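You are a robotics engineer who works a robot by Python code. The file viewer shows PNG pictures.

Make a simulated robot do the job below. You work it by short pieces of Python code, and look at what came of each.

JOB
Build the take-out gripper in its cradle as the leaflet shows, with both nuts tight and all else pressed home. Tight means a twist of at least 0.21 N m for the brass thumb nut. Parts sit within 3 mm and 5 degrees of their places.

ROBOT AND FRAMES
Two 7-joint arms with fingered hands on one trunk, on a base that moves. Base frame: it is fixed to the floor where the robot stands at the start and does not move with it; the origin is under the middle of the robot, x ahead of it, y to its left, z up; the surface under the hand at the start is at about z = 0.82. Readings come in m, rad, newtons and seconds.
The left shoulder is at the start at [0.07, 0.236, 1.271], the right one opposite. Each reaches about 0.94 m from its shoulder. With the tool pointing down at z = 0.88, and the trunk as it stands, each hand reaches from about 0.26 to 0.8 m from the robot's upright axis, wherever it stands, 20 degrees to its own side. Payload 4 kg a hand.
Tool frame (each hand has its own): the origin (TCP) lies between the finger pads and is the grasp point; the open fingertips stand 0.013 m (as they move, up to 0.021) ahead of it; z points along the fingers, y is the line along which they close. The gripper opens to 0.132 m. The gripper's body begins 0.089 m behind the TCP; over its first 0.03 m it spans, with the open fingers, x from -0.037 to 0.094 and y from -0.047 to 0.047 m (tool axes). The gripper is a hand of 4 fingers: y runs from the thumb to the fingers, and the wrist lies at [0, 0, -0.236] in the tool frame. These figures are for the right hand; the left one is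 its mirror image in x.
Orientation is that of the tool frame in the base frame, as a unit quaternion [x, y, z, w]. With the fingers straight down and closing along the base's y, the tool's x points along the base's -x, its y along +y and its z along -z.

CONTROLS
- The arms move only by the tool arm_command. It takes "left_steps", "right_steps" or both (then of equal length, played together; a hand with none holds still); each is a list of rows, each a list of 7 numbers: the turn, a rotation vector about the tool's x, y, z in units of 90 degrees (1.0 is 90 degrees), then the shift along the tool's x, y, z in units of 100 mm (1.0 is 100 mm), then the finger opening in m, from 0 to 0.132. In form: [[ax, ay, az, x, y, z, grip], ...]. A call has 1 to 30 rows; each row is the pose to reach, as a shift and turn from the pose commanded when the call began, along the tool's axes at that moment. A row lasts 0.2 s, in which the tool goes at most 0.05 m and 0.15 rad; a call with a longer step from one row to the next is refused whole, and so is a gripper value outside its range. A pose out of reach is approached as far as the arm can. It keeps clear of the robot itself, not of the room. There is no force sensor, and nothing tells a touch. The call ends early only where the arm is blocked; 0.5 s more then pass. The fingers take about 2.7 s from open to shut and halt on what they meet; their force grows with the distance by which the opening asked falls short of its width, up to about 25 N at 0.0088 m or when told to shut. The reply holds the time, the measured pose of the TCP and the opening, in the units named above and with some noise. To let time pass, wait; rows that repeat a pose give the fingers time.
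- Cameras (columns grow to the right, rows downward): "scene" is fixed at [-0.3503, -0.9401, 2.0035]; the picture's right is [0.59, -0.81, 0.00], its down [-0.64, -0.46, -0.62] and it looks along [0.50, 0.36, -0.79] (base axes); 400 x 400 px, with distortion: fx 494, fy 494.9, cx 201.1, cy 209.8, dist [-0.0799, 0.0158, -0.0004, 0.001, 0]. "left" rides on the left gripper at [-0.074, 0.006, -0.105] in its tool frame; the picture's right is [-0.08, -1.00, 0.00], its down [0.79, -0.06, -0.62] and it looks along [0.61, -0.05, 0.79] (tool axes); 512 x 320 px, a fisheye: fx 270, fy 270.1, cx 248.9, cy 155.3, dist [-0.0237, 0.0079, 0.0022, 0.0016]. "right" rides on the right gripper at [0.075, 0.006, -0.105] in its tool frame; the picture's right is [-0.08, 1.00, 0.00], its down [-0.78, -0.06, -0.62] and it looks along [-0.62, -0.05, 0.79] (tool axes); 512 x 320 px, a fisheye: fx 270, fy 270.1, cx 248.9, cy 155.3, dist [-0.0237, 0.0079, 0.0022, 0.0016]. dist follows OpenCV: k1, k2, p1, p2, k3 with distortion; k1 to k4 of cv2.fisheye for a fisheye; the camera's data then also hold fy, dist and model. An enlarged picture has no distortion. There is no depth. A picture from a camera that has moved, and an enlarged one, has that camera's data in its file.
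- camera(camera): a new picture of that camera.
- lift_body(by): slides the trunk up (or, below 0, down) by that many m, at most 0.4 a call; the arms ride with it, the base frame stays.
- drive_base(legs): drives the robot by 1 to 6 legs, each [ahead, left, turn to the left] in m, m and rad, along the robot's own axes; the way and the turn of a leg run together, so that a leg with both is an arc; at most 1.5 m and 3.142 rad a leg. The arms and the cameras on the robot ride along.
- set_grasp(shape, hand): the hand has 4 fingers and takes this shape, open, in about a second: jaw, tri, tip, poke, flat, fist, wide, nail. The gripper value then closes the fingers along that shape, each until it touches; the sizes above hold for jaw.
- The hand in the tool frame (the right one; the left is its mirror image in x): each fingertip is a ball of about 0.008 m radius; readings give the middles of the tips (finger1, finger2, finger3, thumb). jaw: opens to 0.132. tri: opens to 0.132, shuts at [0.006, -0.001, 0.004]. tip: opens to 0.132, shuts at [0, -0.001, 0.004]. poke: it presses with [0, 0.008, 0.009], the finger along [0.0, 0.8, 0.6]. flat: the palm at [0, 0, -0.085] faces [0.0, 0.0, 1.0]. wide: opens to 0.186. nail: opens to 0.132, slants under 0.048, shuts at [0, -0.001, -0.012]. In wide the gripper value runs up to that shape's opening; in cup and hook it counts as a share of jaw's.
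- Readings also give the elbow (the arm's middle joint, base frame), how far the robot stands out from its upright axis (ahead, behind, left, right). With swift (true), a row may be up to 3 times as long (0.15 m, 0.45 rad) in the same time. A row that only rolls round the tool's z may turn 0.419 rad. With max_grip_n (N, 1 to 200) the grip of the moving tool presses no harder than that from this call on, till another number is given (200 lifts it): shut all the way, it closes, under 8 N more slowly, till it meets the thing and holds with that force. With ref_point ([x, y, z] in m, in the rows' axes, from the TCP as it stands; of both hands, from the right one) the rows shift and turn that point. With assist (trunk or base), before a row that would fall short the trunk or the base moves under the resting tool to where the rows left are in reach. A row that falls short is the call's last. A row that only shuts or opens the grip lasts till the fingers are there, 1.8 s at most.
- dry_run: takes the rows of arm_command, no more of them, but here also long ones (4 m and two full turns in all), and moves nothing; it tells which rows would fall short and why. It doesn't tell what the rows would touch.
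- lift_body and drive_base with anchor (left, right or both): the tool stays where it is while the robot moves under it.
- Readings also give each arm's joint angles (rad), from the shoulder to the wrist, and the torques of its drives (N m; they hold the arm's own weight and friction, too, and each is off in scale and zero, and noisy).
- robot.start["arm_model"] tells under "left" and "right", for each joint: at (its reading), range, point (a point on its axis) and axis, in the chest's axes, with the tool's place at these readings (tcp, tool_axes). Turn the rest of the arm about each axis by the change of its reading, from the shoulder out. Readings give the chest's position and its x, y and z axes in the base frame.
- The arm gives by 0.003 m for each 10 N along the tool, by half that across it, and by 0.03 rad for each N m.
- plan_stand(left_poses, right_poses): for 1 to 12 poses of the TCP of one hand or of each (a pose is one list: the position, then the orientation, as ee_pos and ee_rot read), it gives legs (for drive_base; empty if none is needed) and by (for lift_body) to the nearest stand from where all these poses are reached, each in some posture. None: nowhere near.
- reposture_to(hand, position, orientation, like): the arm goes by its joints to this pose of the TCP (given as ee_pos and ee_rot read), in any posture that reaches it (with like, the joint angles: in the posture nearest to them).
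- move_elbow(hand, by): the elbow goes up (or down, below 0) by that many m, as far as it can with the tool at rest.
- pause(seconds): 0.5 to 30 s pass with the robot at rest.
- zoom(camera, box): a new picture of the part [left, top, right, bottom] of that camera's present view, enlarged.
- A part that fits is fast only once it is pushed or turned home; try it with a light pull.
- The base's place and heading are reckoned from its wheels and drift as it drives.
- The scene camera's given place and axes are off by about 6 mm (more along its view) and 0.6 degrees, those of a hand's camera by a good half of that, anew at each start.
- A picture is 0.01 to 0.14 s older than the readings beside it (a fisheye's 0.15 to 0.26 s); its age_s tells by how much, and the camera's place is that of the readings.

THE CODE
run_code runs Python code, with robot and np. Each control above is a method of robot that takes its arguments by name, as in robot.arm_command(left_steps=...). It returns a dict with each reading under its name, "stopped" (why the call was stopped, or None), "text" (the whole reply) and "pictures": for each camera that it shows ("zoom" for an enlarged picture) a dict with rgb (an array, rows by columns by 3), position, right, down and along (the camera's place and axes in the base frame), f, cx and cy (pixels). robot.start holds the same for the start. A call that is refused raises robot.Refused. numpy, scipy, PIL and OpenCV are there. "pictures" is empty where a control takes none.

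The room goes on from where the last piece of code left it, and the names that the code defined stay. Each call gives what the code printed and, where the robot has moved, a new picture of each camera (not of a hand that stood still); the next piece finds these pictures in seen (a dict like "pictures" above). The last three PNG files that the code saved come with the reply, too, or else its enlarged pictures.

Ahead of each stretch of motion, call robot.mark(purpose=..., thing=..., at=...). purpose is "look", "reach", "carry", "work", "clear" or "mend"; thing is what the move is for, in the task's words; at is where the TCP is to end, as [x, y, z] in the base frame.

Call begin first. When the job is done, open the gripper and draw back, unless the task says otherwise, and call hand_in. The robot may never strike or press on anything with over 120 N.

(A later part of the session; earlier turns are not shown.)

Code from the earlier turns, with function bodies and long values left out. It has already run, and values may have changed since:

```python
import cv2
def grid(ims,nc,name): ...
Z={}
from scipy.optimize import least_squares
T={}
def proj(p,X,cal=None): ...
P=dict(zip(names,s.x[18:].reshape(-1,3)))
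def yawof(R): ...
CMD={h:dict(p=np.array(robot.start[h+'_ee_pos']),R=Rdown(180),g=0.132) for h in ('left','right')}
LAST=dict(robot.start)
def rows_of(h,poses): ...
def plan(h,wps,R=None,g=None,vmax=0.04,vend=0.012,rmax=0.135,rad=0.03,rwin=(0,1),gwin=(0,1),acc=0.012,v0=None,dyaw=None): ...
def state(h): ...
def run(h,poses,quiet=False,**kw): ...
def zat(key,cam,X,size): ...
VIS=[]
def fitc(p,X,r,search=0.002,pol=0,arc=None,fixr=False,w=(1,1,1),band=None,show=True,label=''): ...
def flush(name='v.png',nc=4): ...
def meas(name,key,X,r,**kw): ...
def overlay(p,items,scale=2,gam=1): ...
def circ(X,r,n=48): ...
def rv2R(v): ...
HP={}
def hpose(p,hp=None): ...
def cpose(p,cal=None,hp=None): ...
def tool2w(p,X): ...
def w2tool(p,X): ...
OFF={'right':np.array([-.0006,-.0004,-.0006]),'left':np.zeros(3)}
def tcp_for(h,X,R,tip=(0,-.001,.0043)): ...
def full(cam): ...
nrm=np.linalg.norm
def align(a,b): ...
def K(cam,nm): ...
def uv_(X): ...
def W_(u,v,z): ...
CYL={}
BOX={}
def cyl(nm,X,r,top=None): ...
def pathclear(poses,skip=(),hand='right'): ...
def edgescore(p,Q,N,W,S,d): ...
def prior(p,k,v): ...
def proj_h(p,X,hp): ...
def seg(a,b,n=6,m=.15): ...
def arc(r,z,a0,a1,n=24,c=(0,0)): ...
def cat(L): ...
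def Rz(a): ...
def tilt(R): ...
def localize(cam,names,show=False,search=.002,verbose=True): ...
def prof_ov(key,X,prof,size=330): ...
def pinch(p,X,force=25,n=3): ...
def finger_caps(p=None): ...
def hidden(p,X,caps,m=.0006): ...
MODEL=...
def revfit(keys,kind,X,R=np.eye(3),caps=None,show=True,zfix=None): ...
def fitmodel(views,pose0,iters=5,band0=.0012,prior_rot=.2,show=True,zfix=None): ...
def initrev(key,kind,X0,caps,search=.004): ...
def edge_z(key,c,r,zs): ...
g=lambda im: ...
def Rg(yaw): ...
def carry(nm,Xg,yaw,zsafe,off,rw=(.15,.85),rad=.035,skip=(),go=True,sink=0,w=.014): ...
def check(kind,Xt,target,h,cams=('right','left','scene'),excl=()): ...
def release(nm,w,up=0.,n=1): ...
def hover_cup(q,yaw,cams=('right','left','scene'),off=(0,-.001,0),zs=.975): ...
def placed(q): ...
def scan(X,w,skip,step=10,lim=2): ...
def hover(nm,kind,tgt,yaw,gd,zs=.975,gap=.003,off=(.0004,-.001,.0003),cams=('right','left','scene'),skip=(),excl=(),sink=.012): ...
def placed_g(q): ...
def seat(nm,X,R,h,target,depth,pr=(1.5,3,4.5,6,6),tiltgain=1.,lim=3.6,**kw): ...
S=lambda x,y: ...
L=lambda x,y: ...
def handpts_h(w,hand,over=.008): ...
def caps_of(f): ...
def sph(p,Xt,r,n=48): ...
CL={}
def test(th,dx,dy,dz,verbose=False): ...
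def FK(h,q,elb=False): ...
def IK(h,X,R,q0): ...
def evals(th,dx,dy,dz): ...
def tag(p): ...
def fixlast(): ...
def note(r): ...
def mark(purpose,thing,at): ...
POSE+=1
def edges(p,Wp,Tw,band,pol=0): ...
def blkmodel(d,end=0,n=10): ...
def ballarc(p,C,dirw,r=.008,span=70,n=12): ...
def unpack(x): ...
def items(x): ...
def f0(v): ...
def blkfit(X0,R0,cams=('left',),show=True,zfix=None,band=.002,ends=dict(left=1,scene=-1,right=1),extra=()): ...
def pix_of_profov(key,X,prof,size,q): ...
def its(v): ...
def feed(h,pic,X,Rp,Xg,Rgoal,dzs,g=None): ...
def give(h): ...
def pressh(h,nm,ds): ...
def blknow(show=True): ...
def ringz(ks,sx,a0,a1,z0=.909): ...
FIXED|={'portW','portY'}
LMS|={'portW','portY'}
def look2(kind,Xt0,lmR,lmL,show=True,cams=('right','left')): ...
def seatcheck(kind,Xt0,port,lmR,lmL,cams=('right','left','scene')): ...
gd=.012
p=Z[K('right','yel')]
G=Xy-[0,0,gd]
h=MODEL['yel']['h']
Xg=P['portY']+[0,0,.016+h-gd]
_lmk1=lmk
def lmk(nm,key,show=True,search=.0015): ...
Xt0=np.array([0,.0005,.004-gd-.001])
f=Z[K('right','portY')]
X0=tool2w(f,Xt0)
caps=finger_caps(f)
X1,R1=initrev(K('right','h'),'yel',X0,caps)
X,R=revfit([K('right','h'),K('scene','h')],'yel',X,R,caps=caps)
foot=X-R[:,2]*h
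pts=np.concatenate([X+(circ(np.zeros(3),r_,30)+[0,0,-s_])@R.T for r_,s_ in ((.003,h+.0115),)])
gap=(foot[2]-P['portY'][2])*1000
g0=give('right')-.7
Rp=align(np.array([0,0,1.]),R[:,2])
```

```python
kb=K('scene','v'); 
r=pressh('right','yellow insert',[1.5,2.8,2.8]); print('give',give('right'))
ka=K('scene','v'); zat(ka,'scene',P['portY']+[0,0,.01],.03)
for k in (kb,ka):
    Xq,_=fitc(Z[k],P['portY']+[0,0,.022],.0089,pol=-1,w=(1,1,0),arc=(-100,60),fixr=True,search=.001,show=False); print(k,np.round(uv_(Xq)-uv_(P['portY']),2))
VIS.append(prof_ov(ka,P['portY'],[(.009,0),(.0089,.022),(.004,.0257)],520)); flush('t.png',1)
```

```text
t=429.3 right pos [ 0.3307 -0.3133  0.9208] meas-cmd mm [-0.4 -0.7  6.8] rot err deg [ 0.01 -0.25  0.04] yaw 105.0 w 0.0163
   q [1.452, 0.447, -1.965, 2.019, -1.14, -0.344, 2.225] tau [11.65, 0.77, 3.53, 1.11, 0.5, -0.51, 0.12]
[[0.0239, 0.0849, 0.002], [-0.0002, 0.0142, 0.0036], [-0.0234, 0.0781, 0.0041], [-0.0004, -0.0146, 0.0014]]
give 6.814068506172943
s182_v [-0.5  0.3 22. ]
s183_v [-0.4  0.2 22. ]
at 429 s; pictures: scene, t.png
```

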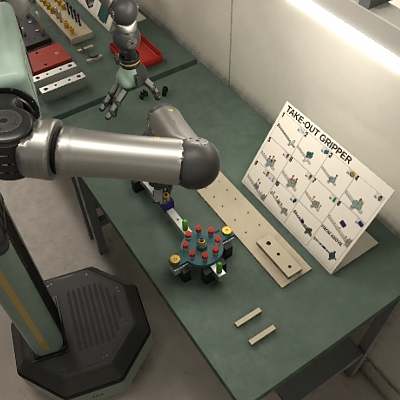

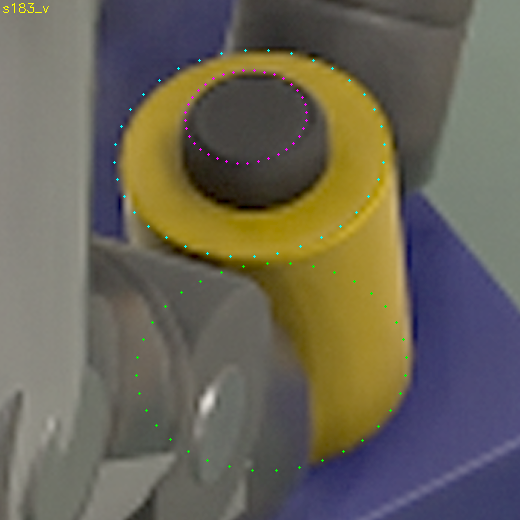

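```python
release('yellow insert',.030,up=.007)
P['yP']=P['portY']+[0,0,.0257]; cyl('yP',P['yP'],9); LMS.discard('portY')
p0_=CMD['right']['p'].copy(); s=CMD['right']['R'][:,1]*.0012; tg=np.array([.02,-.66,1.0])
pl=plan('right',[p0_+s+[0,0,.004],np.r_[(p0_+s)[:2],.99],[.2,-.53,1.0],tg],None,.04,gwin=(.2,.6),rad=.04,vend=.01,v0=.004,vmax=.044,acc=.009)
pathclear([(p+[-.0005,-.0015,0],R__,g) for p,R__,g in pl])
t=robot.dry_run(right_steps=rows_of('right',pl))['text']; print(len(pl),t[:300]); assert 'every row is in reach' in t
mark('clear','yellow insert',tg); r=run('right',pl)
CD=np.array([32.,15.8,18.,8.,3.1,10.,5.,3.])/1000  # length (y), width (x), body top over the feet, leg h, leg t, fin h, fin inner y, fin t
ims=[]
for i in (1,2,3): 
    k=K('scene',f'c{i}'); zat(k,'scene',CL[i][0]+[0,0,.013],.026); print(Z[k]['f'],Z[k]['rgb'].shape)
    ims.append(cv2.resize(np.clip(255*(Z[k]['rgb']/255.)**.5,0,255).astype(np.uint8),(520,520),interpolation=cv2.INTER_CUBIC))
ims.append(cv2.resize(zat(K('scene','b'),'scene',W_(190,0,900),.09),(520,520),interpolation=cv2.INTER_CUBIC)); ims.append(cv2.resize(zat(K('left','b'),'left',W_(200,0,910),.06),(520,520),interpolation=cv2.INTER_CUBIC))
grid(ims,3,'t.png')
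```

```text
open 0.0331 [[0.023, 0.1021, -0.0116], [-0.0002, 0.0235, 0.005], [-0.0224, 0.1009, -0.0098], [0.0001, -0.0271, 0.004]]
path clearance [(('yP', 4.9), 0), (('yP', 5.6), 1), (('wP', 24.1), 2)] of 16
16 every row is in reach
right fingertips at the last pose, as now bent (base frame): [[0.108, -0.614, 1.021], [0.039, -0.655, 0.997], [0.118, -0.659, 1.019], [-0.009, -0.668, 0.994]]
t=435.6 right pos [ 0.0213 -0.6624  1.    ] meas-cmd mm [ 1.3 -2.4  0. ] rot err deg [ 0.13  0.09 -0.04] yaw 105.0 w 0.04
   q [1.648, 1.737, -1.855, 1.93, -1.312, -0.035, 0.888] tau [6.45, -0.09, 8.85, 1.92, 0.06, -0.17, 0.19]
7287.9 (400, 400, 3)
7287.9 (400, 400, 3)
7287.9 (400, 400, 3)
at 436 s; pictures: scene, right, t.png
```

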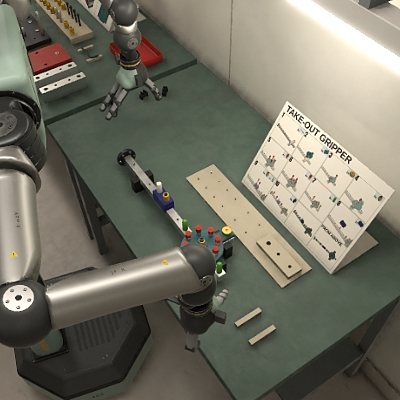

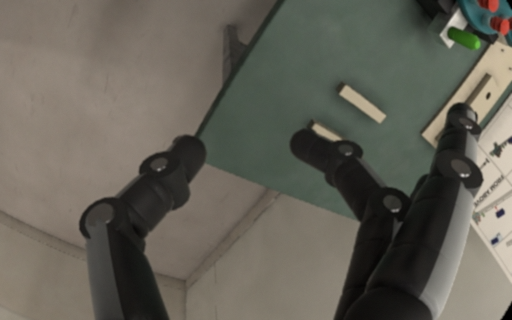

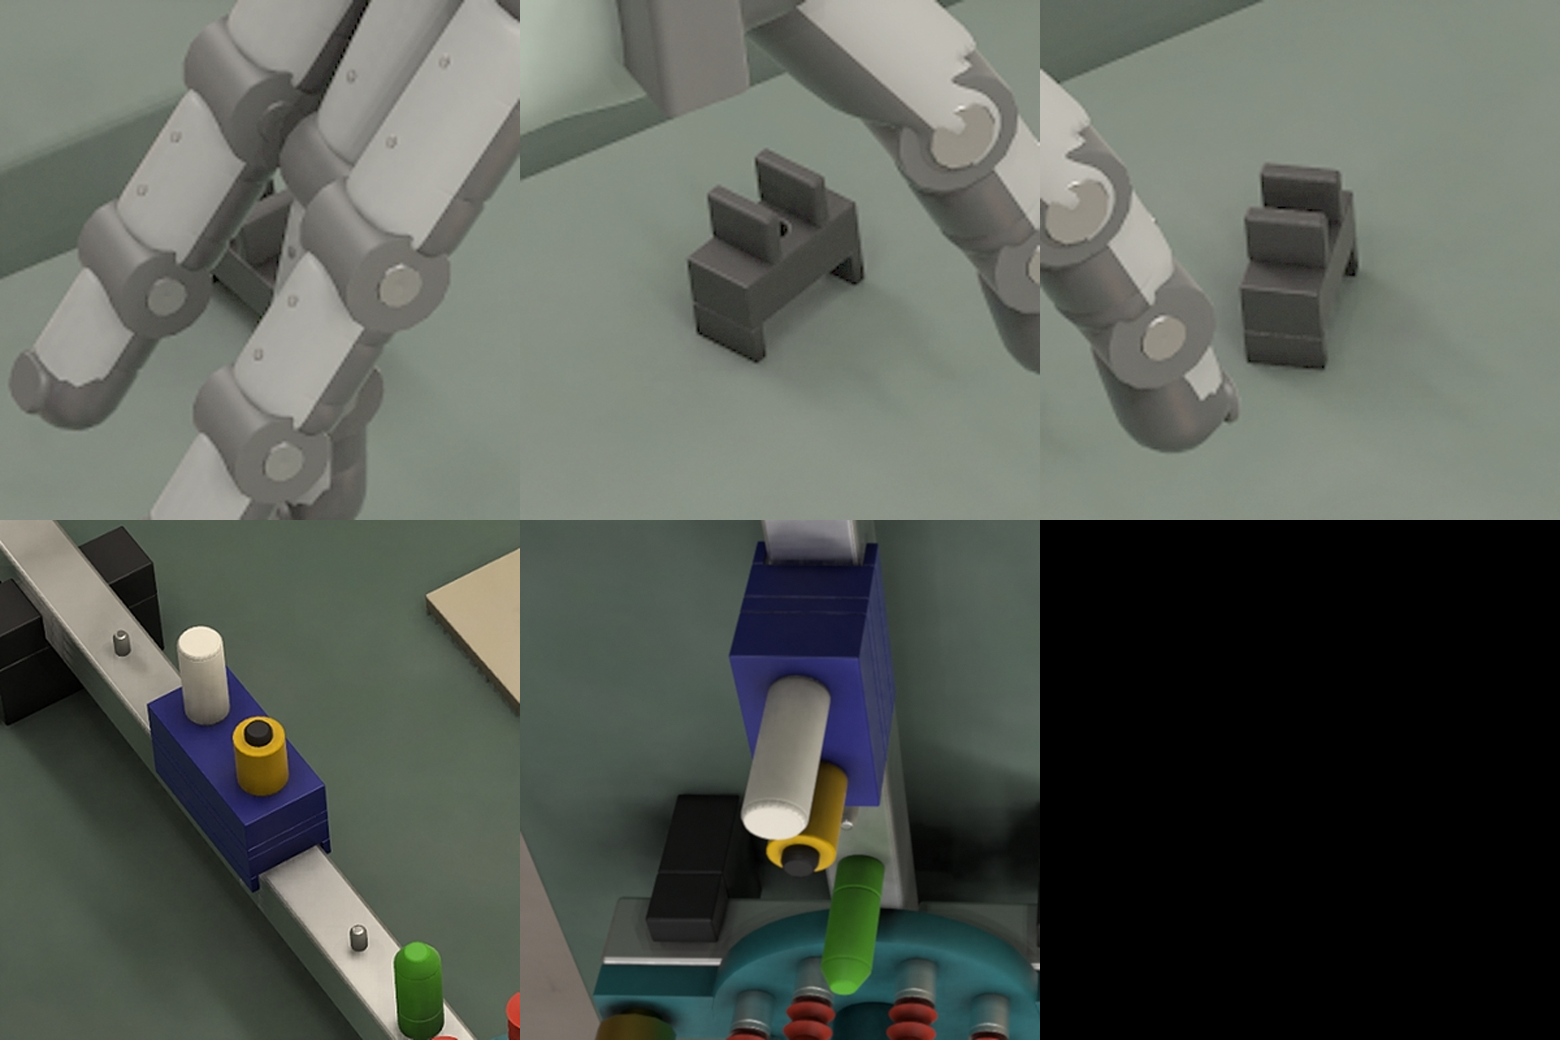

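```python
def clipboxes(d):
    l,w,H,lh,lt,fh,fy,ft=d[:8]; fw=d[8]; b=[(-w/2,w/2,-l/2,l/2,-(H-lh),0)]
    for s in (1,-1):
        b.append((-w/2,w/2,*sorted((s*l/2,s*(l/2-lt))),-H,-(H-lh))); b.append((-fw/2,fw/2,*sorted((s*fy,s*(fy+ft))),0,fh))
    return np.array(b)
def boxedges(bx,n=5):
    Ls=[]; tagl=[]
    for i,(x0,x1,y0,y1,z0,z1) in enumerate(bx):
        fin=i in (2,4); leg=i in (1,3); zs_=([z1] if fin else [z0] if leg else [z0,z1])
        for z in zs_:
            for y in (y0,y1):
                if not(i==0 and z==z0): Ls.append(seg((x0,y,z),(x1,y,z),n))
            for x in (x0,x1): Ls.append(seg((x,y0,z),(x,y1,z),8 if i==0 else 2,.15 if i==0 else .35))
        for x in (x0,x1):
            for y in (y0,y1): Ls.append(seg((x,y,z0),(x,y,z1),4,.2))
    return cat(Ls)
def boxvis(M,o,bx,e=.0001):
    d=o-M; ok=np.ones(len(M),bool); d=np.where(abs(d)<1e-9,1e-9,d)
    for b in bx:
        lo=b[::2]+e; hi=b[1::2]-e; t0=(lo-M)/d; t1=(hi-M)/d; a=np.minimum(t0,t1).max(1); c=np.maximum(t0,t1).min(1); ok&=~((a<c)&(c>0))
    return ok
def clipview(key,X,R,d=None,caps=None,hole=True):
    d=CD if d is None else d; p=Z[key]; bx=clipboxes(d); M,Tn=boxedges(bx); ok=boxvis(M,R.T@(cpose(p)[0]-X),bx)
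    if caps: ok&=~hidden(p,X+M@R.T,caps,.0008)
    return key,M[ok],Tn[ok],ok
CD=np.array([31.5,15.8,18.,7.,3.,10.,5.,3.,15.5])/1000
keys=['s156_c113','s156_c144','s156_c165']
x=np.r_[CD,np.concatenate([[*CL[i][0][:2],np.radians(CL[i][1]-90)] for i in (1,2,3)])]; x00=x.copy()
def pose_(v,i): return np.r_[v[9+3*i:11+3*i],.821+v[2]],Rz(np.degrees(v[11+3*i]))
for band in (.002,.0015,.001,.0008,.0006,.0006):
    oks=[clipview(k,*pose_(x,i),x[:9])[3] for i,k in enumerate(keys)]
    def its(v):
        M,Tn=boxedges(clipboxes(v[:9])); return [(Z[k],pose_(v,i)[0]+M[oks[i]]@pose_(v,i)[1].T,Tn[oks[i]]@pose_(v,i)[1].T) for i,k in enumerate(keys)]
    E=[edges(*i,band) for i in its(x)]
    f=lambda v:np.concatenate([(((proj(p,Wp)-e)*n).sum(1)/sg)[ok] for (p,Wp,Tw),(e,n,ok,sg) in zip(its(v),E)]+[(v[:9]-x00[:9])/.001])
    x=least_squares(f,x,x_scale=1e-3,loss='cauchy').x
print(np.round(x[:9]*1000,2)); CD=x[:9].copy(); CP={i+1:pose_(x,i) for i in range(3)}
for i in CP: print(np.round(CP[i][0]*1000,1),yawof(CP[i][1]))
grid([overlay(p,[(Wp,(0,255,0))],2,gam=.5)[130:660,130:660] for p,Wp,_ in its(x)],3,'t.png')
```

```text
[32.54 15.63 18.37  7.98  3.07 10.86  5.12  3.68 15.31]
[630.  182.5 839.4] -14.442627684445213
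[733.  115.5 839.4] -91.38699254676646
[795.   62.1 839.4] -64.00528724854387
at 436 s; pictures: t.png
```

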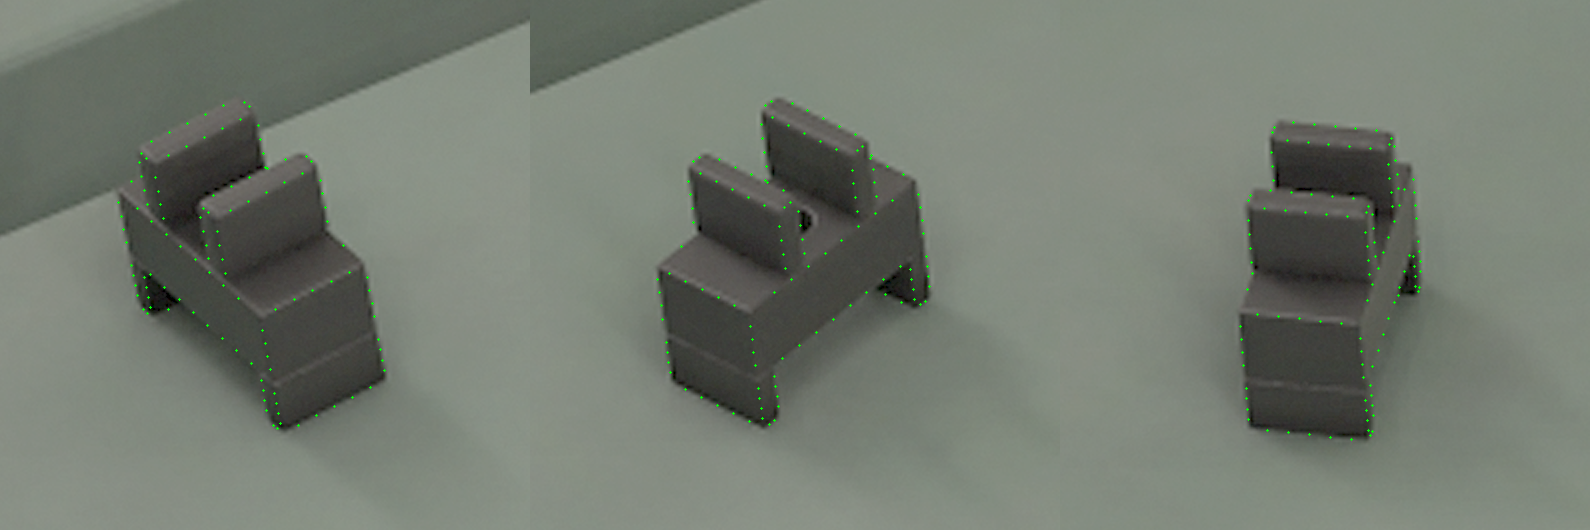

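```python
for i in CP: cyl(f'clip{i}',CP[i][0]+[0,0,.011],17)
BOX['table']=(-500,800,-130,600,821.5); BOX['bench2']=(800,1500,-130,600,824)
CMD['left']['g']=.132
def reachclip(i,lift=None,side=0.,off=(-.003,.0003,.0027),gd=.0048,w=.048,go=True,via=(),gw=(.05,.7),rw=(.1,.8)):
    X,Rc=CP[i]; yaw=yawof(Rc); R=Rg(yaw); OFF['left']=np.array(off); tg=tcp_for('left',X-[0,0,gd],R,tip=(0,-.001,.004)); p0=CMD['left']['p'].copy(); s=CMD['left']['R'][:,1]*side
    wps=([p0+s+[0,0,.004]] if side else [])+([np.r_[(p0+s)[:2],lift]] if lift else [])+list(via)+[np.r_[tg[:2],.905],tg]
    dy=(yaw-yawof(CMD['left']['R'])+180)%360-180
    pl=plan('left',wps,R,w,rwin=rw,gwin=gw,rmax=.14,rad=.04,vend=.005,v0=.005,vmax=.042,acc=.009,dyaw=dy)
    pathclear([(p+OFF['left'],R__,g) for p,R__,g in pl],(f'clip{i}',),hand='left')
    t=robot.dry_run(left_steps=rows_of('left',pl))['text']; print(len(pl),'turn',round(dy),t[:300]); assert 'every row is in reach' in t
    if not go: return pl
    mark('reach','black clip',tg); r=run('left',pl); print(r['left_fingertips']); return r
r=reachclip(2)
def clipshots(X,cams=('left','scene')):
    for c in cams: zat(K(c,'c'),c,X,.034)
def ov(k,Wp,size=600,gam=.5): return cv2.resize(overlay(Z[k],[(Wp,(0,255,0))],2,gam=gam),(size,size),interpolation=cv2.INTER_AREA)
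clipshots(CP[2][0]); X,Rc=CP[2]
grid([ov(k,X+clipview(k,X,Rc)[1]@Rc.T,780) for k in (K('left','c'),K('scene','c'))],2,'t.png')
```

```text
path clearance [(('table', 3.1), 15), (('table', 10.7), 14), (('clip1', 25.4), 13)] of 16
16 turn 23 every row is in reach
left fingertips at the last pose, as now bent (base frame): [[0.633, 0.14, 0.855], [0.66, 0.116, 0.836], [0.632, 0.094, 0.855], [0.809, 0.112, 0.829]]
t=439.7 left pos [0.7345 0.1182 0.8365] meas-cmd mm [-0.7  3.   0.6] rot err deg [ 0.19 -0.02 -0.16] yaw -91.5 w 0.0481
   q [1.389, 0.991, -2.155, 1.208, -0.88, 0.19, -0.698] tau [17.4, 2.67, 6.86, -0.56, 0.05, 0.03, 0.02]
[[-0.0231, 0.1012, -0.0098], [0.0005, 0.0326, 0.0047], [0.0225, 0.1025, -0.0117], [0.0001, -0.0338, 0.0033]]
at 440 s; pictures: scene, left, t.png
```

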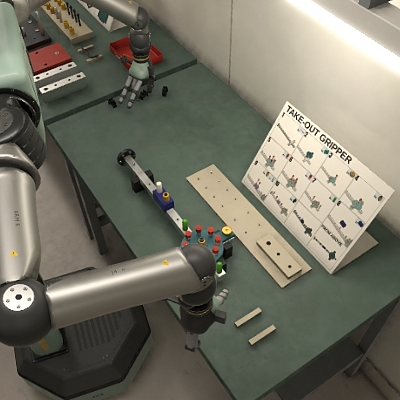

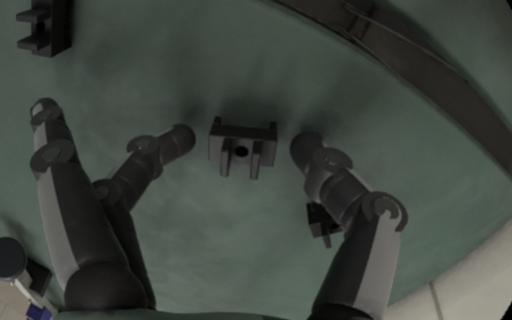

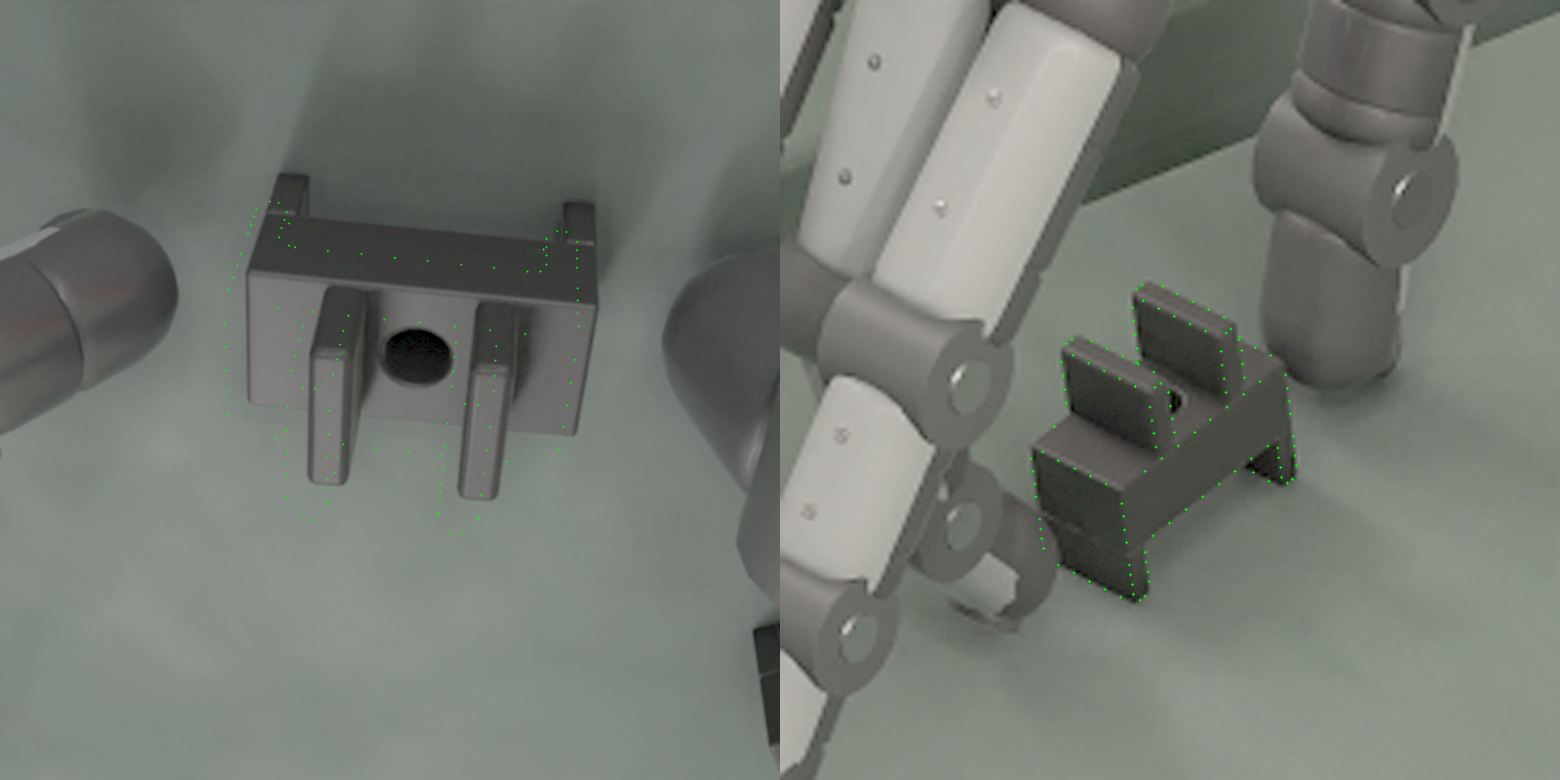

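```python
def coarse(key,X,R,caps=None,search=.005,d=None):
    p=Z[key]; _,M,Tn,_=clipview(key,X,R,d,caps); Wp=X+M@R.T; uv=proj(p,Wp); t=proj(p,Wp+1e-4*Tn@R.T)-uv; t/=nrm(t,axis=1)[:,None]; N=np.stack([t[:,1],-t[:,0]],1)
    g=np.arange(-search,search+1e-9,.0002); D=np.stack(list(np.meshgrid(g,g))+[np.zeros((len(g),)*2)],-1).reshape(-1,3); S=proj(p,X+D)-proj(p,X)
    return D[edgescore(p,uv,N,np.ones(len(uv)),S,.0002*p['f']/nrm(X-p['position'])).argmax()]
kl,ks=K('left','c'),K('scene','c'); hk=('left',POSE); HP[hk]=np.array([0,0,0,0,0,.002]); D=coarse(kl,X,Rc); print(D*1000)
x=np.r_[CD,.003,X[:2],np.radians(yawof(Rc)),.821,0,0,0,-D[0],-D[1],.002]; x00=x.copy(); keys=[kl,'s156_c144']
def cp_(v): return np.r_[v[10:12],v[13]+v[2]],Rz(np.degrees(v[12]))
for band in (.0015,.001,.0007,.0005,.0004):
    HP[hk]=x[14:20]; oks=[clipview(k,*cp_(x),x[:9])[3] for k in keys]
    def its(v):
        HP[hk]=v[14:20]; M,Tn=boxedges(clipboxes(v[:9])); X_,R__=cp_(v); o=[(Z[k],X_+M[ok]@R__.T,Tn[ok]@R__.T) for k,ok in zip(keys,oks)]
        M,Tn=arc(v[9],0,0,340,18); o.append((Z[kl],X_+M@R__.T,Tn@R__.T)); f_=Z[kl]; Rt=hpose(f_)[1]
        o.append((Z[ks],*ballarc(Z[ks],tool2w(f_,f_['tips'][3]),np.array([0,0,-1.]),.009,span=70)))
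        return o
    E=[edges(*i,band if j<3 else max(band*2,.001)) for j,i in enumerate(its(x))]
    f=lambda v:np.concatenate([(((proj(p,Wp)-e)*n).sum(1)/sg)[ok] for (p,Wp,Tw),(e,n,ok,sg) in zip(its(v),E)]+[(v[:10]-x00[:10])/.0005,[(v[13]-.821)/.001],prior(Z[kl],hk,v[14:20])/3])
    x=least_squares(f,x,x_scale=1e-3,loss='cauchy').x
I=its(x); X,Rc=cp_(x); f_=Z[kl]; print('dims',np.round(x[:10]*1000,2),'table',x[13],'hp',np.round(x[14:]*1000,1)); print('true-cmd',np.round((hpose(f_)[0]-CMD['left']['p'])*1000,1))
print('clip top in tool',np.round(w2tool(f_,X)*1000,1),'yaw diff %.1f'%((yawof(Rc)-yawof(hpose(f_)[1])+180)%360-180),'tip heights over table',np.round((tool2w(f_,f_['tips'])[:,2]-x[13])*1000,1))
for i in (1,3):
    Xb_=np.array([0,0,0]); Xi,Ri=CP[i]
    try: zat(K('left',f'o{i}'),'left',Xi,.03); VIS.append(ov(K('left',f'o{i}'),Xi+clipview(K('left',f'o{i}'),Xi,Ri)[1]@Ri.T,390))
    except Exception as e: print(e)
grid([ov(kl,np.concatenate([I[0][1],I[2][1]]),780),np.vstack([np.hstack([ov(ks,I[3][1],390),ov(keys[1],I[1][1],390)]),np.hstack(VIS)])],2,'t.png'); VIS.clear()
```

```text
[1.8 2.8 0. ]
dims [32.29 15.61 18.56  8.15  3.19 10.87  4.97  3.76 15.    3.36] table 0.8207901187149839 hp [16.8  1.7 -9.  -1.7 -3.   0.9]
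true-cmd [-2.4 -0.   1.5]
clip top in tool [-0.4 -0.1 -1.9] yaw diff 0.3 tip heights over table [33.3 14.  34.3 11.2]
at 440 s; pictures: t.png
```

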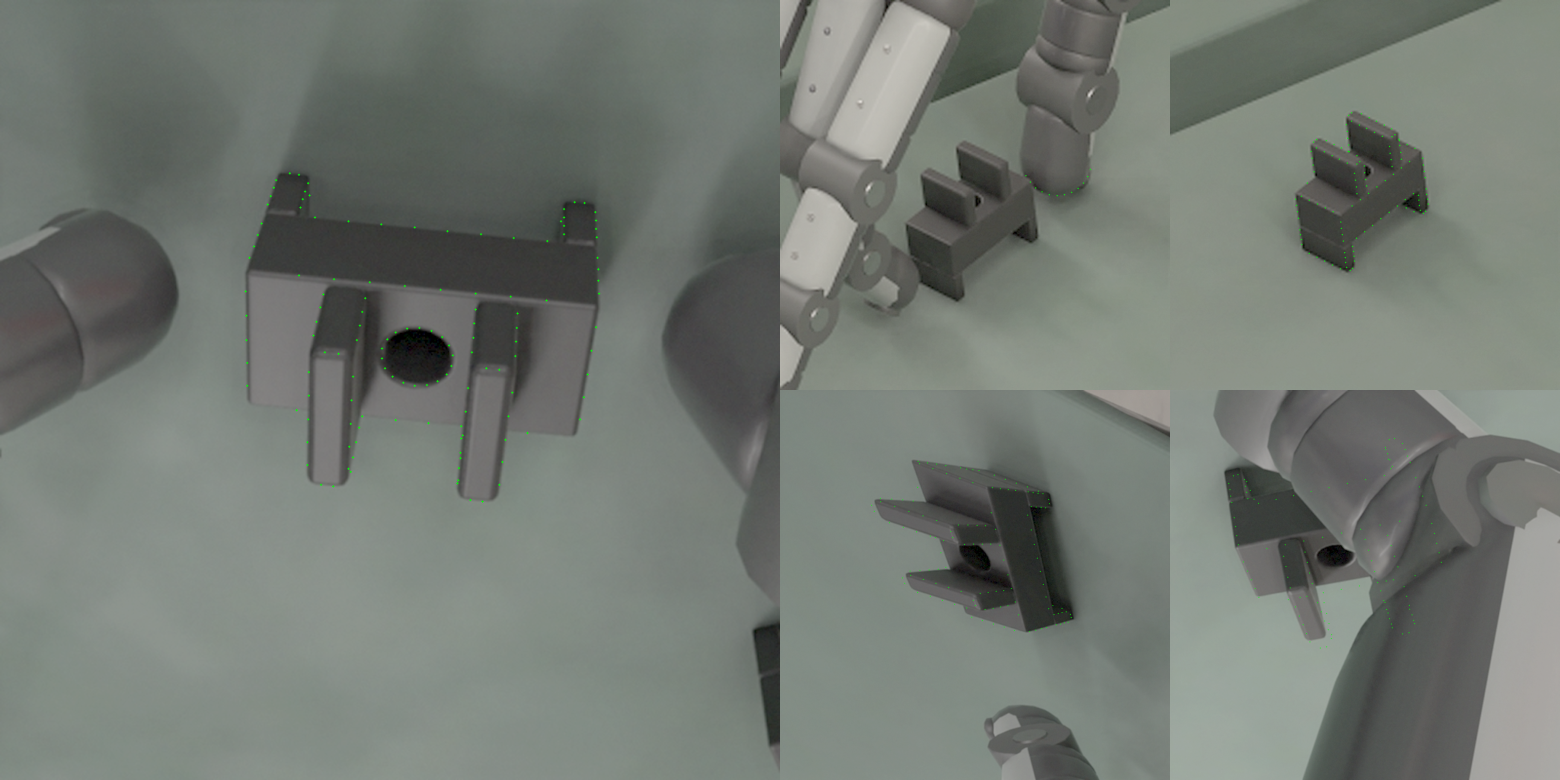

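```python
CD=x[:9].copy(); HR=x[9]; HPc=x[14:20].copy()
def clipfit(X0,R0,cams=('left',),show=True,zfix=None,search=.004,extra=(),prior_rot=.2):
    clipshots(X0,cams); f=Z[K('left','c')]; caps=caps_of(f)+list(extra); X=X0+(coarse(K('left','c'),X0,R0,caps,search) if search else 0); R=R0
    for b,sh in ((.0012,False),(.0005,show)):
        vs=[]
        for c in cams:
            k,M,Tn,_=clipview(K(c,'c'),X,R,None,caps)
            if c=='left': M,Tn=cat([(M,Tn),arc(HR,0,0,340,18)])
            if len(M)>8: vs.append((k,M,Tn))
        X,R=fitmodel(vs,(X,R),band0=b,show=sh,iters=4,zfix=zfix,prior_rot=prior_rot)
    return X,R
r=run('left',[(CMD['left']['p'].copy(),CMD['left']['R'],0.)]*3,max_grip_n=25); print(r['left_fingertips'])
HP['left',POSE]=HPc; X1,R1=clipfit(X,Rc,search=.003); f=Z[K('left','c')]
Xt=w2tool(f,X1); Rt_=hpose(f)[1].T@R1; print('moved',np.round((X1-X)*1000,1),'lean',tilt(R1),'yaw %.1f'%(yawof(R1)-yawof(Rc)),'in tool',np.round(Xt*1000,1)); flush('t.png')
```

```text
t=441.8 left pos [0.7344 0.1183 0.8365] meas-cmd mm [-0.8  3.1  0.6] rot err deg [ 0.19 -0.02 -0.16] yaw -91.5 w 0.0287
   q [1.389, 0.991, -2.155, 1.208, -0.88, 0.19, -0.698] tau [17.19, 1.95, 7.49, -0.77, 0.13, 0.04, 0.01]
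[[-0.0227, 0.0824, 0.0019], [-0.0002, 0.0209, 0.0052], [0.023, 0.0833, 0.0008], [-0.0006, -0.0236, 0.003]]
moved [-0.6 -0.1  0.8] lean [0.1 0.1] yaw -0.2 in tool [-0.2  0.5 -2.7]
at 442 s; pictures: scene, left, t.png
```

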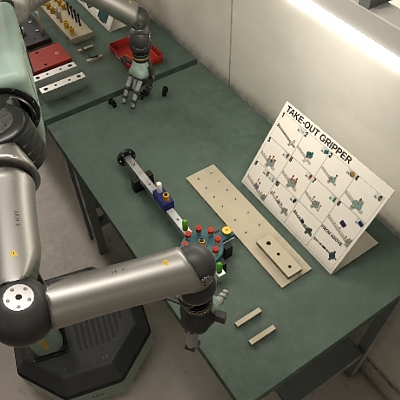

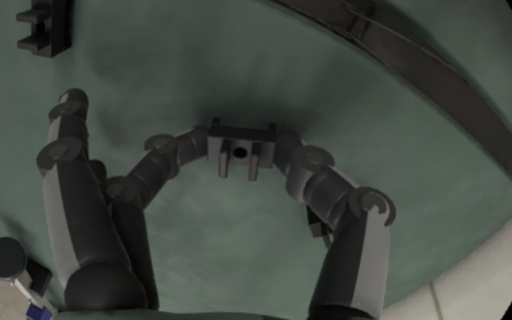

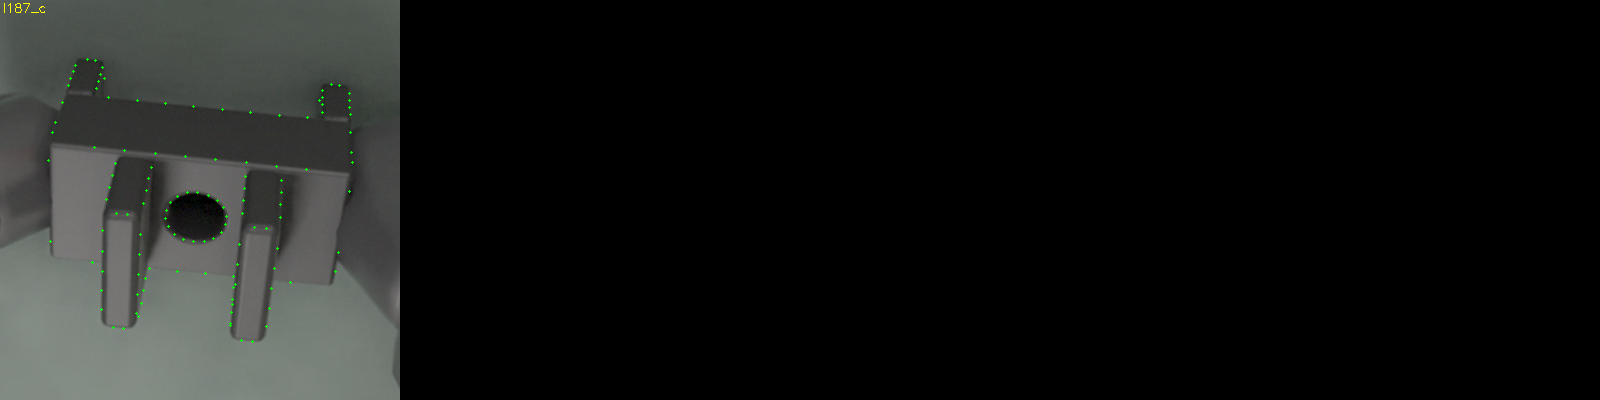

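```python
def carryclip(i,q,zs,off=(-.003,.0003,.002),gap=.004,via=(),rw=(.1,.8),lift=None):
    CYL.pop(f'clip{i}',None); R=Rg(249.17); OFF['left']=np.array(off); top=P[q]+[0,0,gap+CD[2]-CD[3]]; tg=top-R@Xt-OFF['left']; p0=CMD['left']['p'].copy()
    dy=(249.17-yawof(CMD['left']['R'])+180)%360-180
    pl=plan('left',[np.r_[p0[:2],lift or .9]]+list(via)+[np.r_[tg[:2],zs],tg],R,rwin=rw,rmax=.14,rad=.03,vend=.004,v0=.003,vmax=.042,acc=.008,dyaw=dy)
    pathclear([(p+OFF['left'],R__,.03) for p,R__,g in pl[1:]],(q,),hand='left'); print([(round(uv_(p)[0]),round(uv_(p)[1]),round(p[2]*1000-16)) for p,_,_ in pl])
    t=robot.dry_run(left_steps=rows_of('left',pl))['text']; print(len(pl),'turn',round(dy),t[:300]); assert 'every row is in reach' in t
    return pl
def docarry(pl):
    mark('carry','black clip',pl[-1][0]-[0,0,.013]); r=run('left',pl,quiet=True); r=robot.pause(seconds=.5); note(r); state('left'); print(r['left_fingertips']); return r
pl=carryclip(2,'p5',.982,via=[W_(330,80,982)])
```

```text
path clearance [(('beam', 10.4), 22), (('beam', 15.8), 21), (('table', 22.1), 0)] of 23
[(731, 224, 826), (731, 224, 839), (731, 224, 860), (718, 220, 884), (686, 208, 893), (648, 194, 901), (611, 181, 909), (573, 168, 916), (536, 154, 924), (498, 140, 932), (460, 127, 939), (423, 113, 947), (385, 100, 955), (347, 86, 962), (309, 72, 966), (271, 58, 966), (233, 44, 966), (195, 30, 966), (157, 16, 966), (128, 5, 952), (125, 4, 923), (125, 4, 901), (125, 4, 887), (125, 4, 881)]
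24 turn -19 every row is in reach
left fingertips at the last pose, as now bent (base frame): [[0.24, -0.32, 0.901], [0.289, -0.364, 0.894], [0.223, -0.363, 0.902], [0.329, -0.379, 0.894]]
at 442 s; pictures: scene
```

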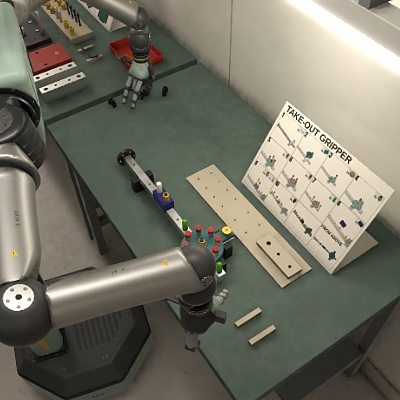

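```python
r=docarry(pl); f=full('left'); HP['left',POSE]=np.array([0,0,0,-.001,-.001,.0015]); X0=tool2w(f,Xt); R0=hpose(f)[1]@Rt_
for c in ('left','scene'): zat(K(c,'w'),c,X0-[0,0,.008],.045)
grid([ov(K(c,'w'),np.concatenate([X0+clipview(K(c,'w'),X0,R0)[1]@R0.T,circ(P['p5'],.0029,16)]),780,.6) for c in ('left','scene')],2,'t.png')
```

```text
t=447.6 left pos [ 0.3099 -0.3721  0.8978] meas-cmd mm [-2.5  0.4  0.8] rot err deg [-0.13  0.15  0.04] yaw -110.8 w 0.0288
   q [1.426, -0.223, -1.991, 1.316, -1.14, 0.017, 0.23] tau [19.53, -0.66, 9.22, 0.45, 0.36, 0.19, -0.02]
[[-0.0226, 0.0786, 0.0034], [-0.0002, 0.0209, 0.0052], [0.023, 0.0779, 0.0043], [-0.0006, -0.0236, 0.003]]
at 448 s; pictures: scene, left, t.png
```

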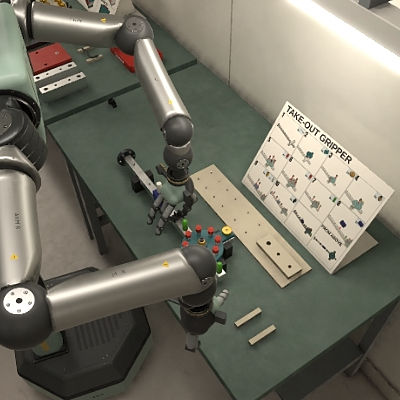

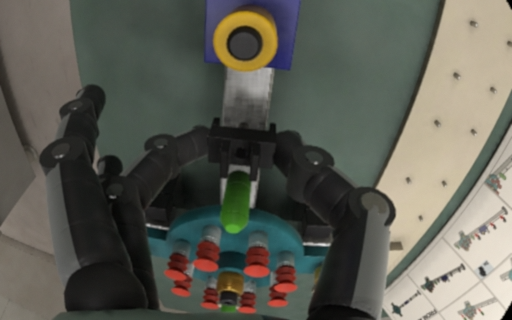

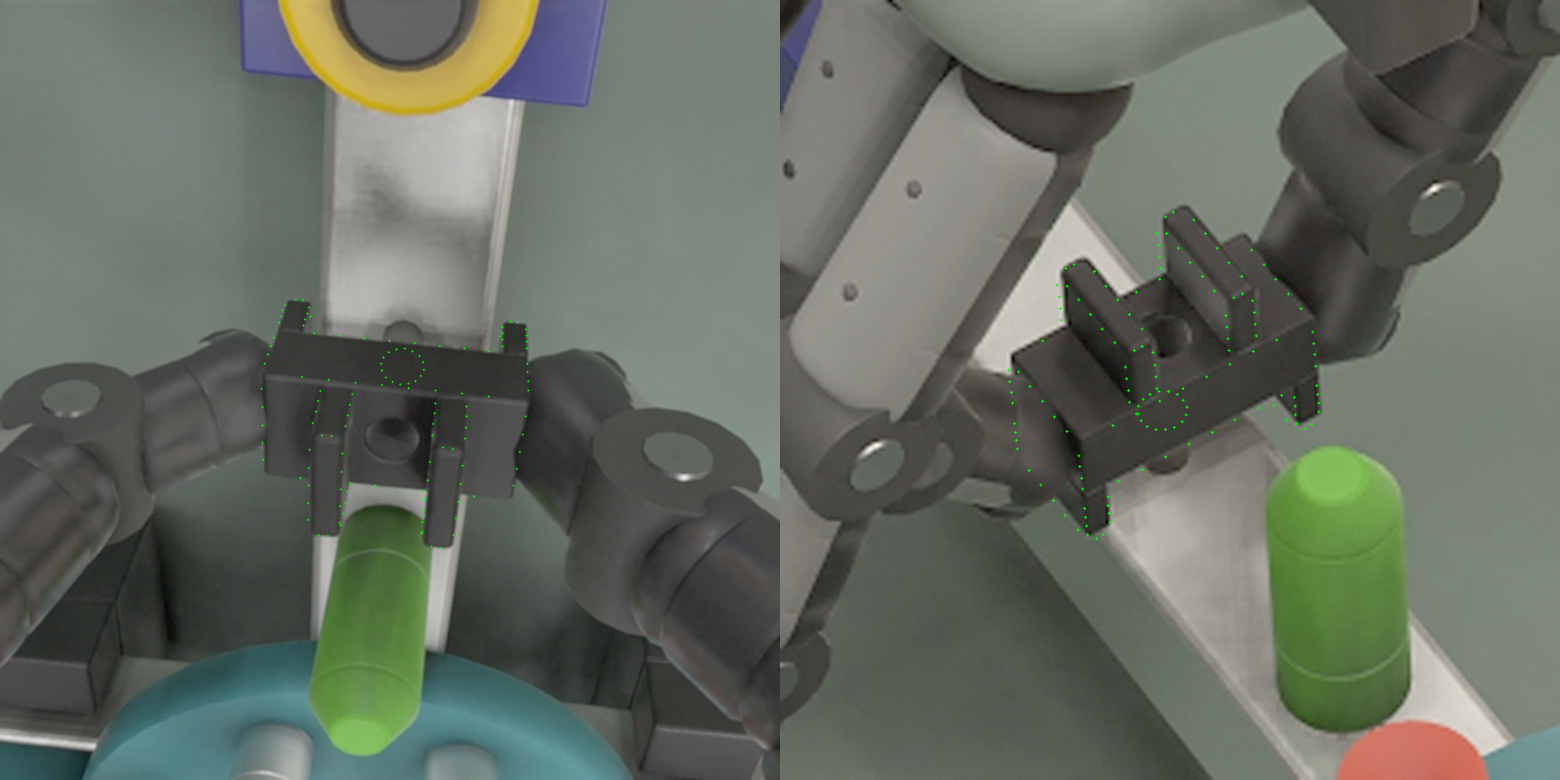

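```python
def cliphover(q,lms,useg=(),show=True,scene=True,pegarc=True,X0=None,R0=None):
    hk=('left',POSE); localize('left',lms,search=.002); f=full('left'); caps=caps_of(f)
    if X0 is None: X0=tool2w(f,Xt); R0=hpose(f)[1]@Rt_
    X0,R0=clipfit(X0,R0,('left',),show=False,search=.002,zfix=X0[2]); kl,ks=K('left','w'),K('scene','w')
    for c in ('left','scene'): zat(K(c,'w'),c,X0-[0,0,.008],.045)
    ob=[(nm,a_,b_) for nm in T for a_,b_ in T[nm] if (Z[a_]['cam'],Z[a_]['pose'])==hk and nm in FIXED]; uq,vq,_=uv_(P[q])
    vl=clipview(kl,X0,R0,None,caps); vl=(kl,*cat([vl[1:3],arc(HR,0,0,340,18)])); vs=clipview(ks,X0,R0,None,caps); V_=[vl]+([vs[:3]] if scene and len(vs[1])>8 else [])
    pg=[]
    if pegarc:
        for k in [kl]+([ks] if scene else []):
            d=cpose(Z[k])[0]-P[q]; a0=np.degrees(np.arctan2(d[1],d[0])); M,Tn=arc(.0029,0,a0-55,a0+55,10); Wp=M+np.r_[P[q][:2],.8783]
            ok=~hidden(Z[k],Wp,caps)&boxvis((Wp-X0)@R0,R0.T@(cpose(Z[k])[0]-X0),clipboxes(CD),-.0002)
            if ok.sum()>3: pg.append((Z[k],Wp[ok],Tn[ok]))
    def its(v):
        HP[hk]=v[:6]; X=X0+v[9:12]; R=rv2R(v[6:9])@R0; hw=v[12]*1000
        bm=cat([seg(W_(uq+a,vq+s*hw,877),W_(uq+b,vq+s*hw,877),8,0) for s in (1,-1) for a,b in useg])
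        return [(Z[k],X+M@R.T,Tn@R.T) for k,M,Tn in V_]+pg+[(Z[kl],*bm)],X,R
    x=np.r_[HP[hk],np.zeros(6),.012]
    for band in (.0012,.0008,.0005,.0005):
        E=[edges(*i,band) for i in its(x)[0]]
        def fn(v):
            I,_,_=its(v); r=[(((proj(p,Wp)-e)*n).sum(1)/sg)[ok] for (p,Wp,Tw),(e,n,ok,sg) in zip(I,E)]
            r+=[(proj(Z[a_],P[nm])[0]-b_)/(.00012*Z[a_]['f']/nrm(P[nm]-Z[a_]['position'])) for nm,a_,b_ in ob]
            return np.concatenate(r+[prior(Z[kl],hk,v[:6])/1.5,[(v[12]-.012)/.0003]])
        x=least_squares(fn,x,x_scale=1e-3,loss='soft_l1').x
    I,X,R=its(x); bot=X-R[:,2]*(CD[2]-CD[3])
    print('hp',np.round(x[:6]*1000,1),'true-cmd',np.round((hpose(f)[0]-CMD['left']['p'])*1000,1),'half beam %.2f'%(x[12]*1000)); print('hole-peg',np.round(uv_(bot)-uv_(P[q]),2),'lean',tilt(R),'yaw %.1f'%(yawof(R)%360),'in tool',np.round(w2tool(f,X)*1000,1))
    if show: grid([ov(k,np.concatenate([Wp for p,Wp,_ in I if p is Z[k]]+[np.zeros((1,3))]),780,.6) for k in (kl,ks)],2,'t.png')
    return bot,R,Z[kl]
bot,Rp,pic=cliphover('p5',['gPp6','cupPq0','cupPq7','cupPq1','cupPq6'],useg=[(12,32)])
```

```text
('left', 189) true-cmd [-2.6  0.2  2.4] mrad [-3.4  4.2  0.3] res mm {'gPp6': np.float64(0.17), 'cupPq0': np.float64(0.18), 'cupPq7': np.float64(0.13), 'cupPq1': np.float64(0.05), 'cupPq6': np.float64(0.07)}
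hp [ 4.3  2.5 -1.   0.  -0.   2. ] true-cmd [-2.5  0.4  2.8] half beam 12.36
hole-peg [-0.4  0.5  4.1] lean [0.5 0.5] yaw 249.3 in tool [ 0.4  0.3 -2. ]
at 448 s; pictures: t.png
```

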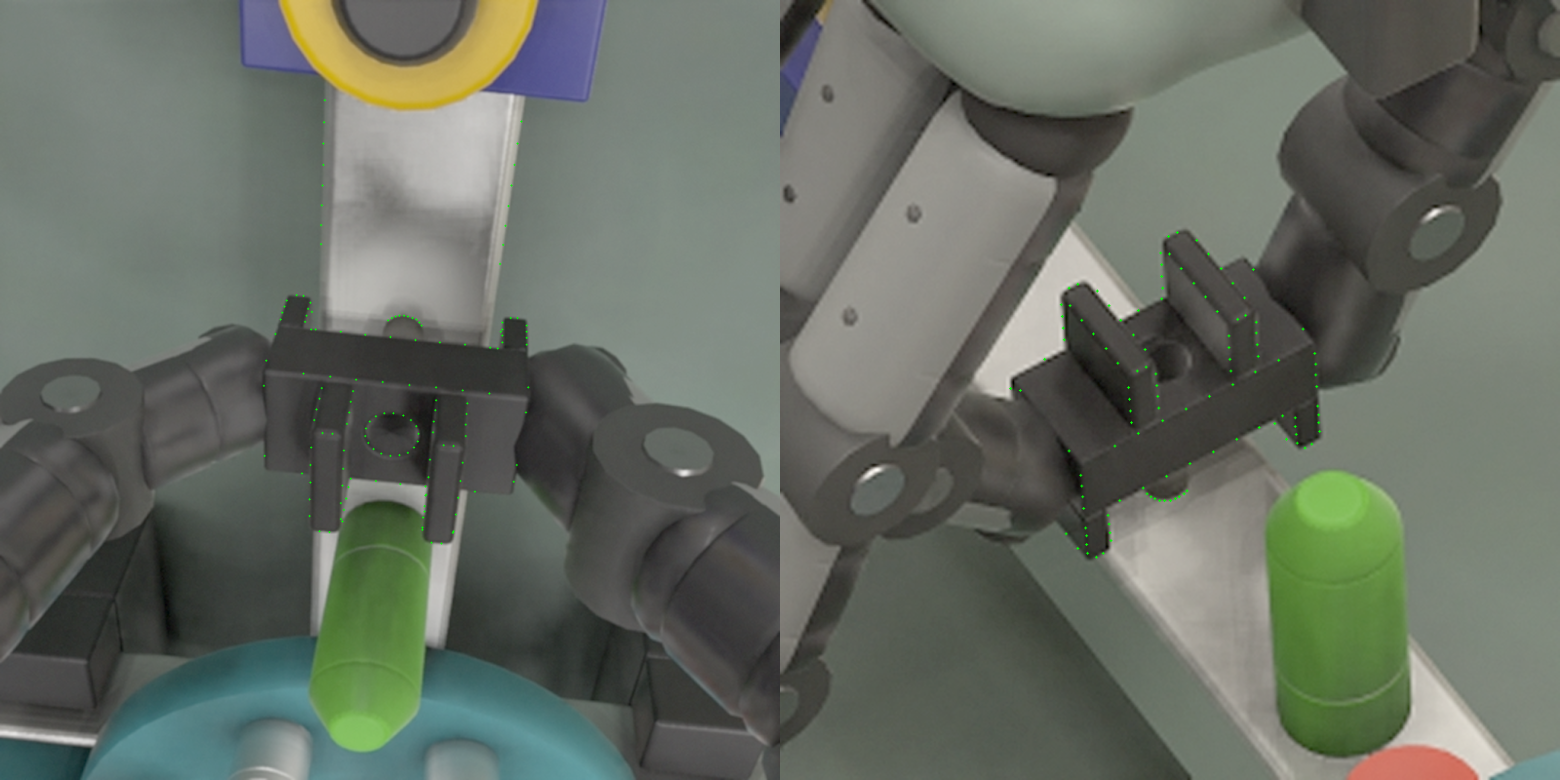

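```python
def clipseat(q,bot,Rp,pic,pr=(2,4,5.5,7,7)):
    gap=(bot[2]-P[q][2])*1000; g0=give('left'); tot=gap+9
    r=feed('left',pic,bot,Rp,P[q],Rz(249.17),[min(1,gap*.25),gap*.65,gap,gap+1.8,gap+4,gap+6.5,tot]); gv=give('left')-g0; print('give %.1f'%gv)
    if gv>4.5 or r.get('stopped'): print('held up'); return
    r=pressh('left','black clip',pr); print('give %.1f'%(give('left')-g0))
def clipcheck(q,scene=True):
    Xs_=np.r_[P[q][:2],.8783+CD[2]-CD[3]]; Rs_=Rz(249.17); f=full('left'); HP['left',POSE]=np.array([.003,.002,-.001,0,0,.002]); ks=K('scene','w'); kl=K('left','w')
    for c in ('left','scene'): zat(K(c,'w'),c,Xs_-[0,0,.005],.035)
    X,R=clipfit(tool2w(f,Xt),hpose(f)[1]@Rt_,('left',),show=False,search=.002); print('by hand camera',np.round(uv_(X)-uv_(Xs_),1),'lean',tilt(R),'in tool',np.round(w2tool(f,X)*1000,1))
    _,M,Tn,_=clipview(ks,Xs_,Rs_,None,caps_of(f)); v=np.zeros(2); W=lambda v:Xs_+[0,0,v[0]]+Rs_@[0,v[1],0]+M@Rs_.T
    if len(M)>8:
        for band in (.002,.001,.0005):
            e,n,ok,sg=edges(Z[ks],W(v),Tn@Rs_.T,band); v=least_squares(lambda v:(((proj(Z[ks],W(v))-e)*n).sum(1)/sg)[ok],v,x_scale=1e-3,loss='cauchy').x
        print('by scene: over its seat %.2f mm, aside %.2f'%tuple(v*1000))
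    grid([ov(kl,np.zeros((1,3)),780,.55),ov(ks,np.r_[W(np.zeros(2)),np.zeros((1,3))],780,.55)],2,'t.png')
clipseat('p5',bot,Rp,pic); clipcheck('p5')
```

```text
correct [-0.27  0.62  0.  ] turn [ 0.5 -0.5 -0.1]
t=449.8 left pos [ 0.3106 -0.3713  0.8842] meas-cmd mm [-1.5  0.7  0.3] rot err deg [-0.11  0.15  0.14] yaw -110.8 w 0.0288
   q [1.405, -0.241, -2.012, 1.285, -1.134, 0.01, 0.222] tau [18.7, -0.13, 8.04, 0.77, -0.83, 0.15, 0.09]
give -0.5
t=451.1 left pos [ 0.31   -0.3714  0.8834] meas-cmd mm [-2.1  0.6  6.5] rot err deg [-0.2   0.08  0.14] yaw -110.8 w 0.0299
   q [1.398, -0.244, -2.016, 1.271, -1.131, 0.01, 0.213] tau [15.02, -0.16, 3.39, 0.18, -0.47, -0.41, 0.05]
[[-0.0229, 0.0769, 0.0032], [-0.0004, 0.0216, 0.0042], [0.023, 0.0779, 0.0043], [-0.0006, -0.0236, 0.003]]
give 5.7
by hand camera [0.4 0.1 1.1] lean [0.2 0.6] in tool [ 0.4  0.8 -4.4]
by scene: over its seat 0.41 mm, aside -0.14
at 451 s; pictures: scene, left, t.png
```

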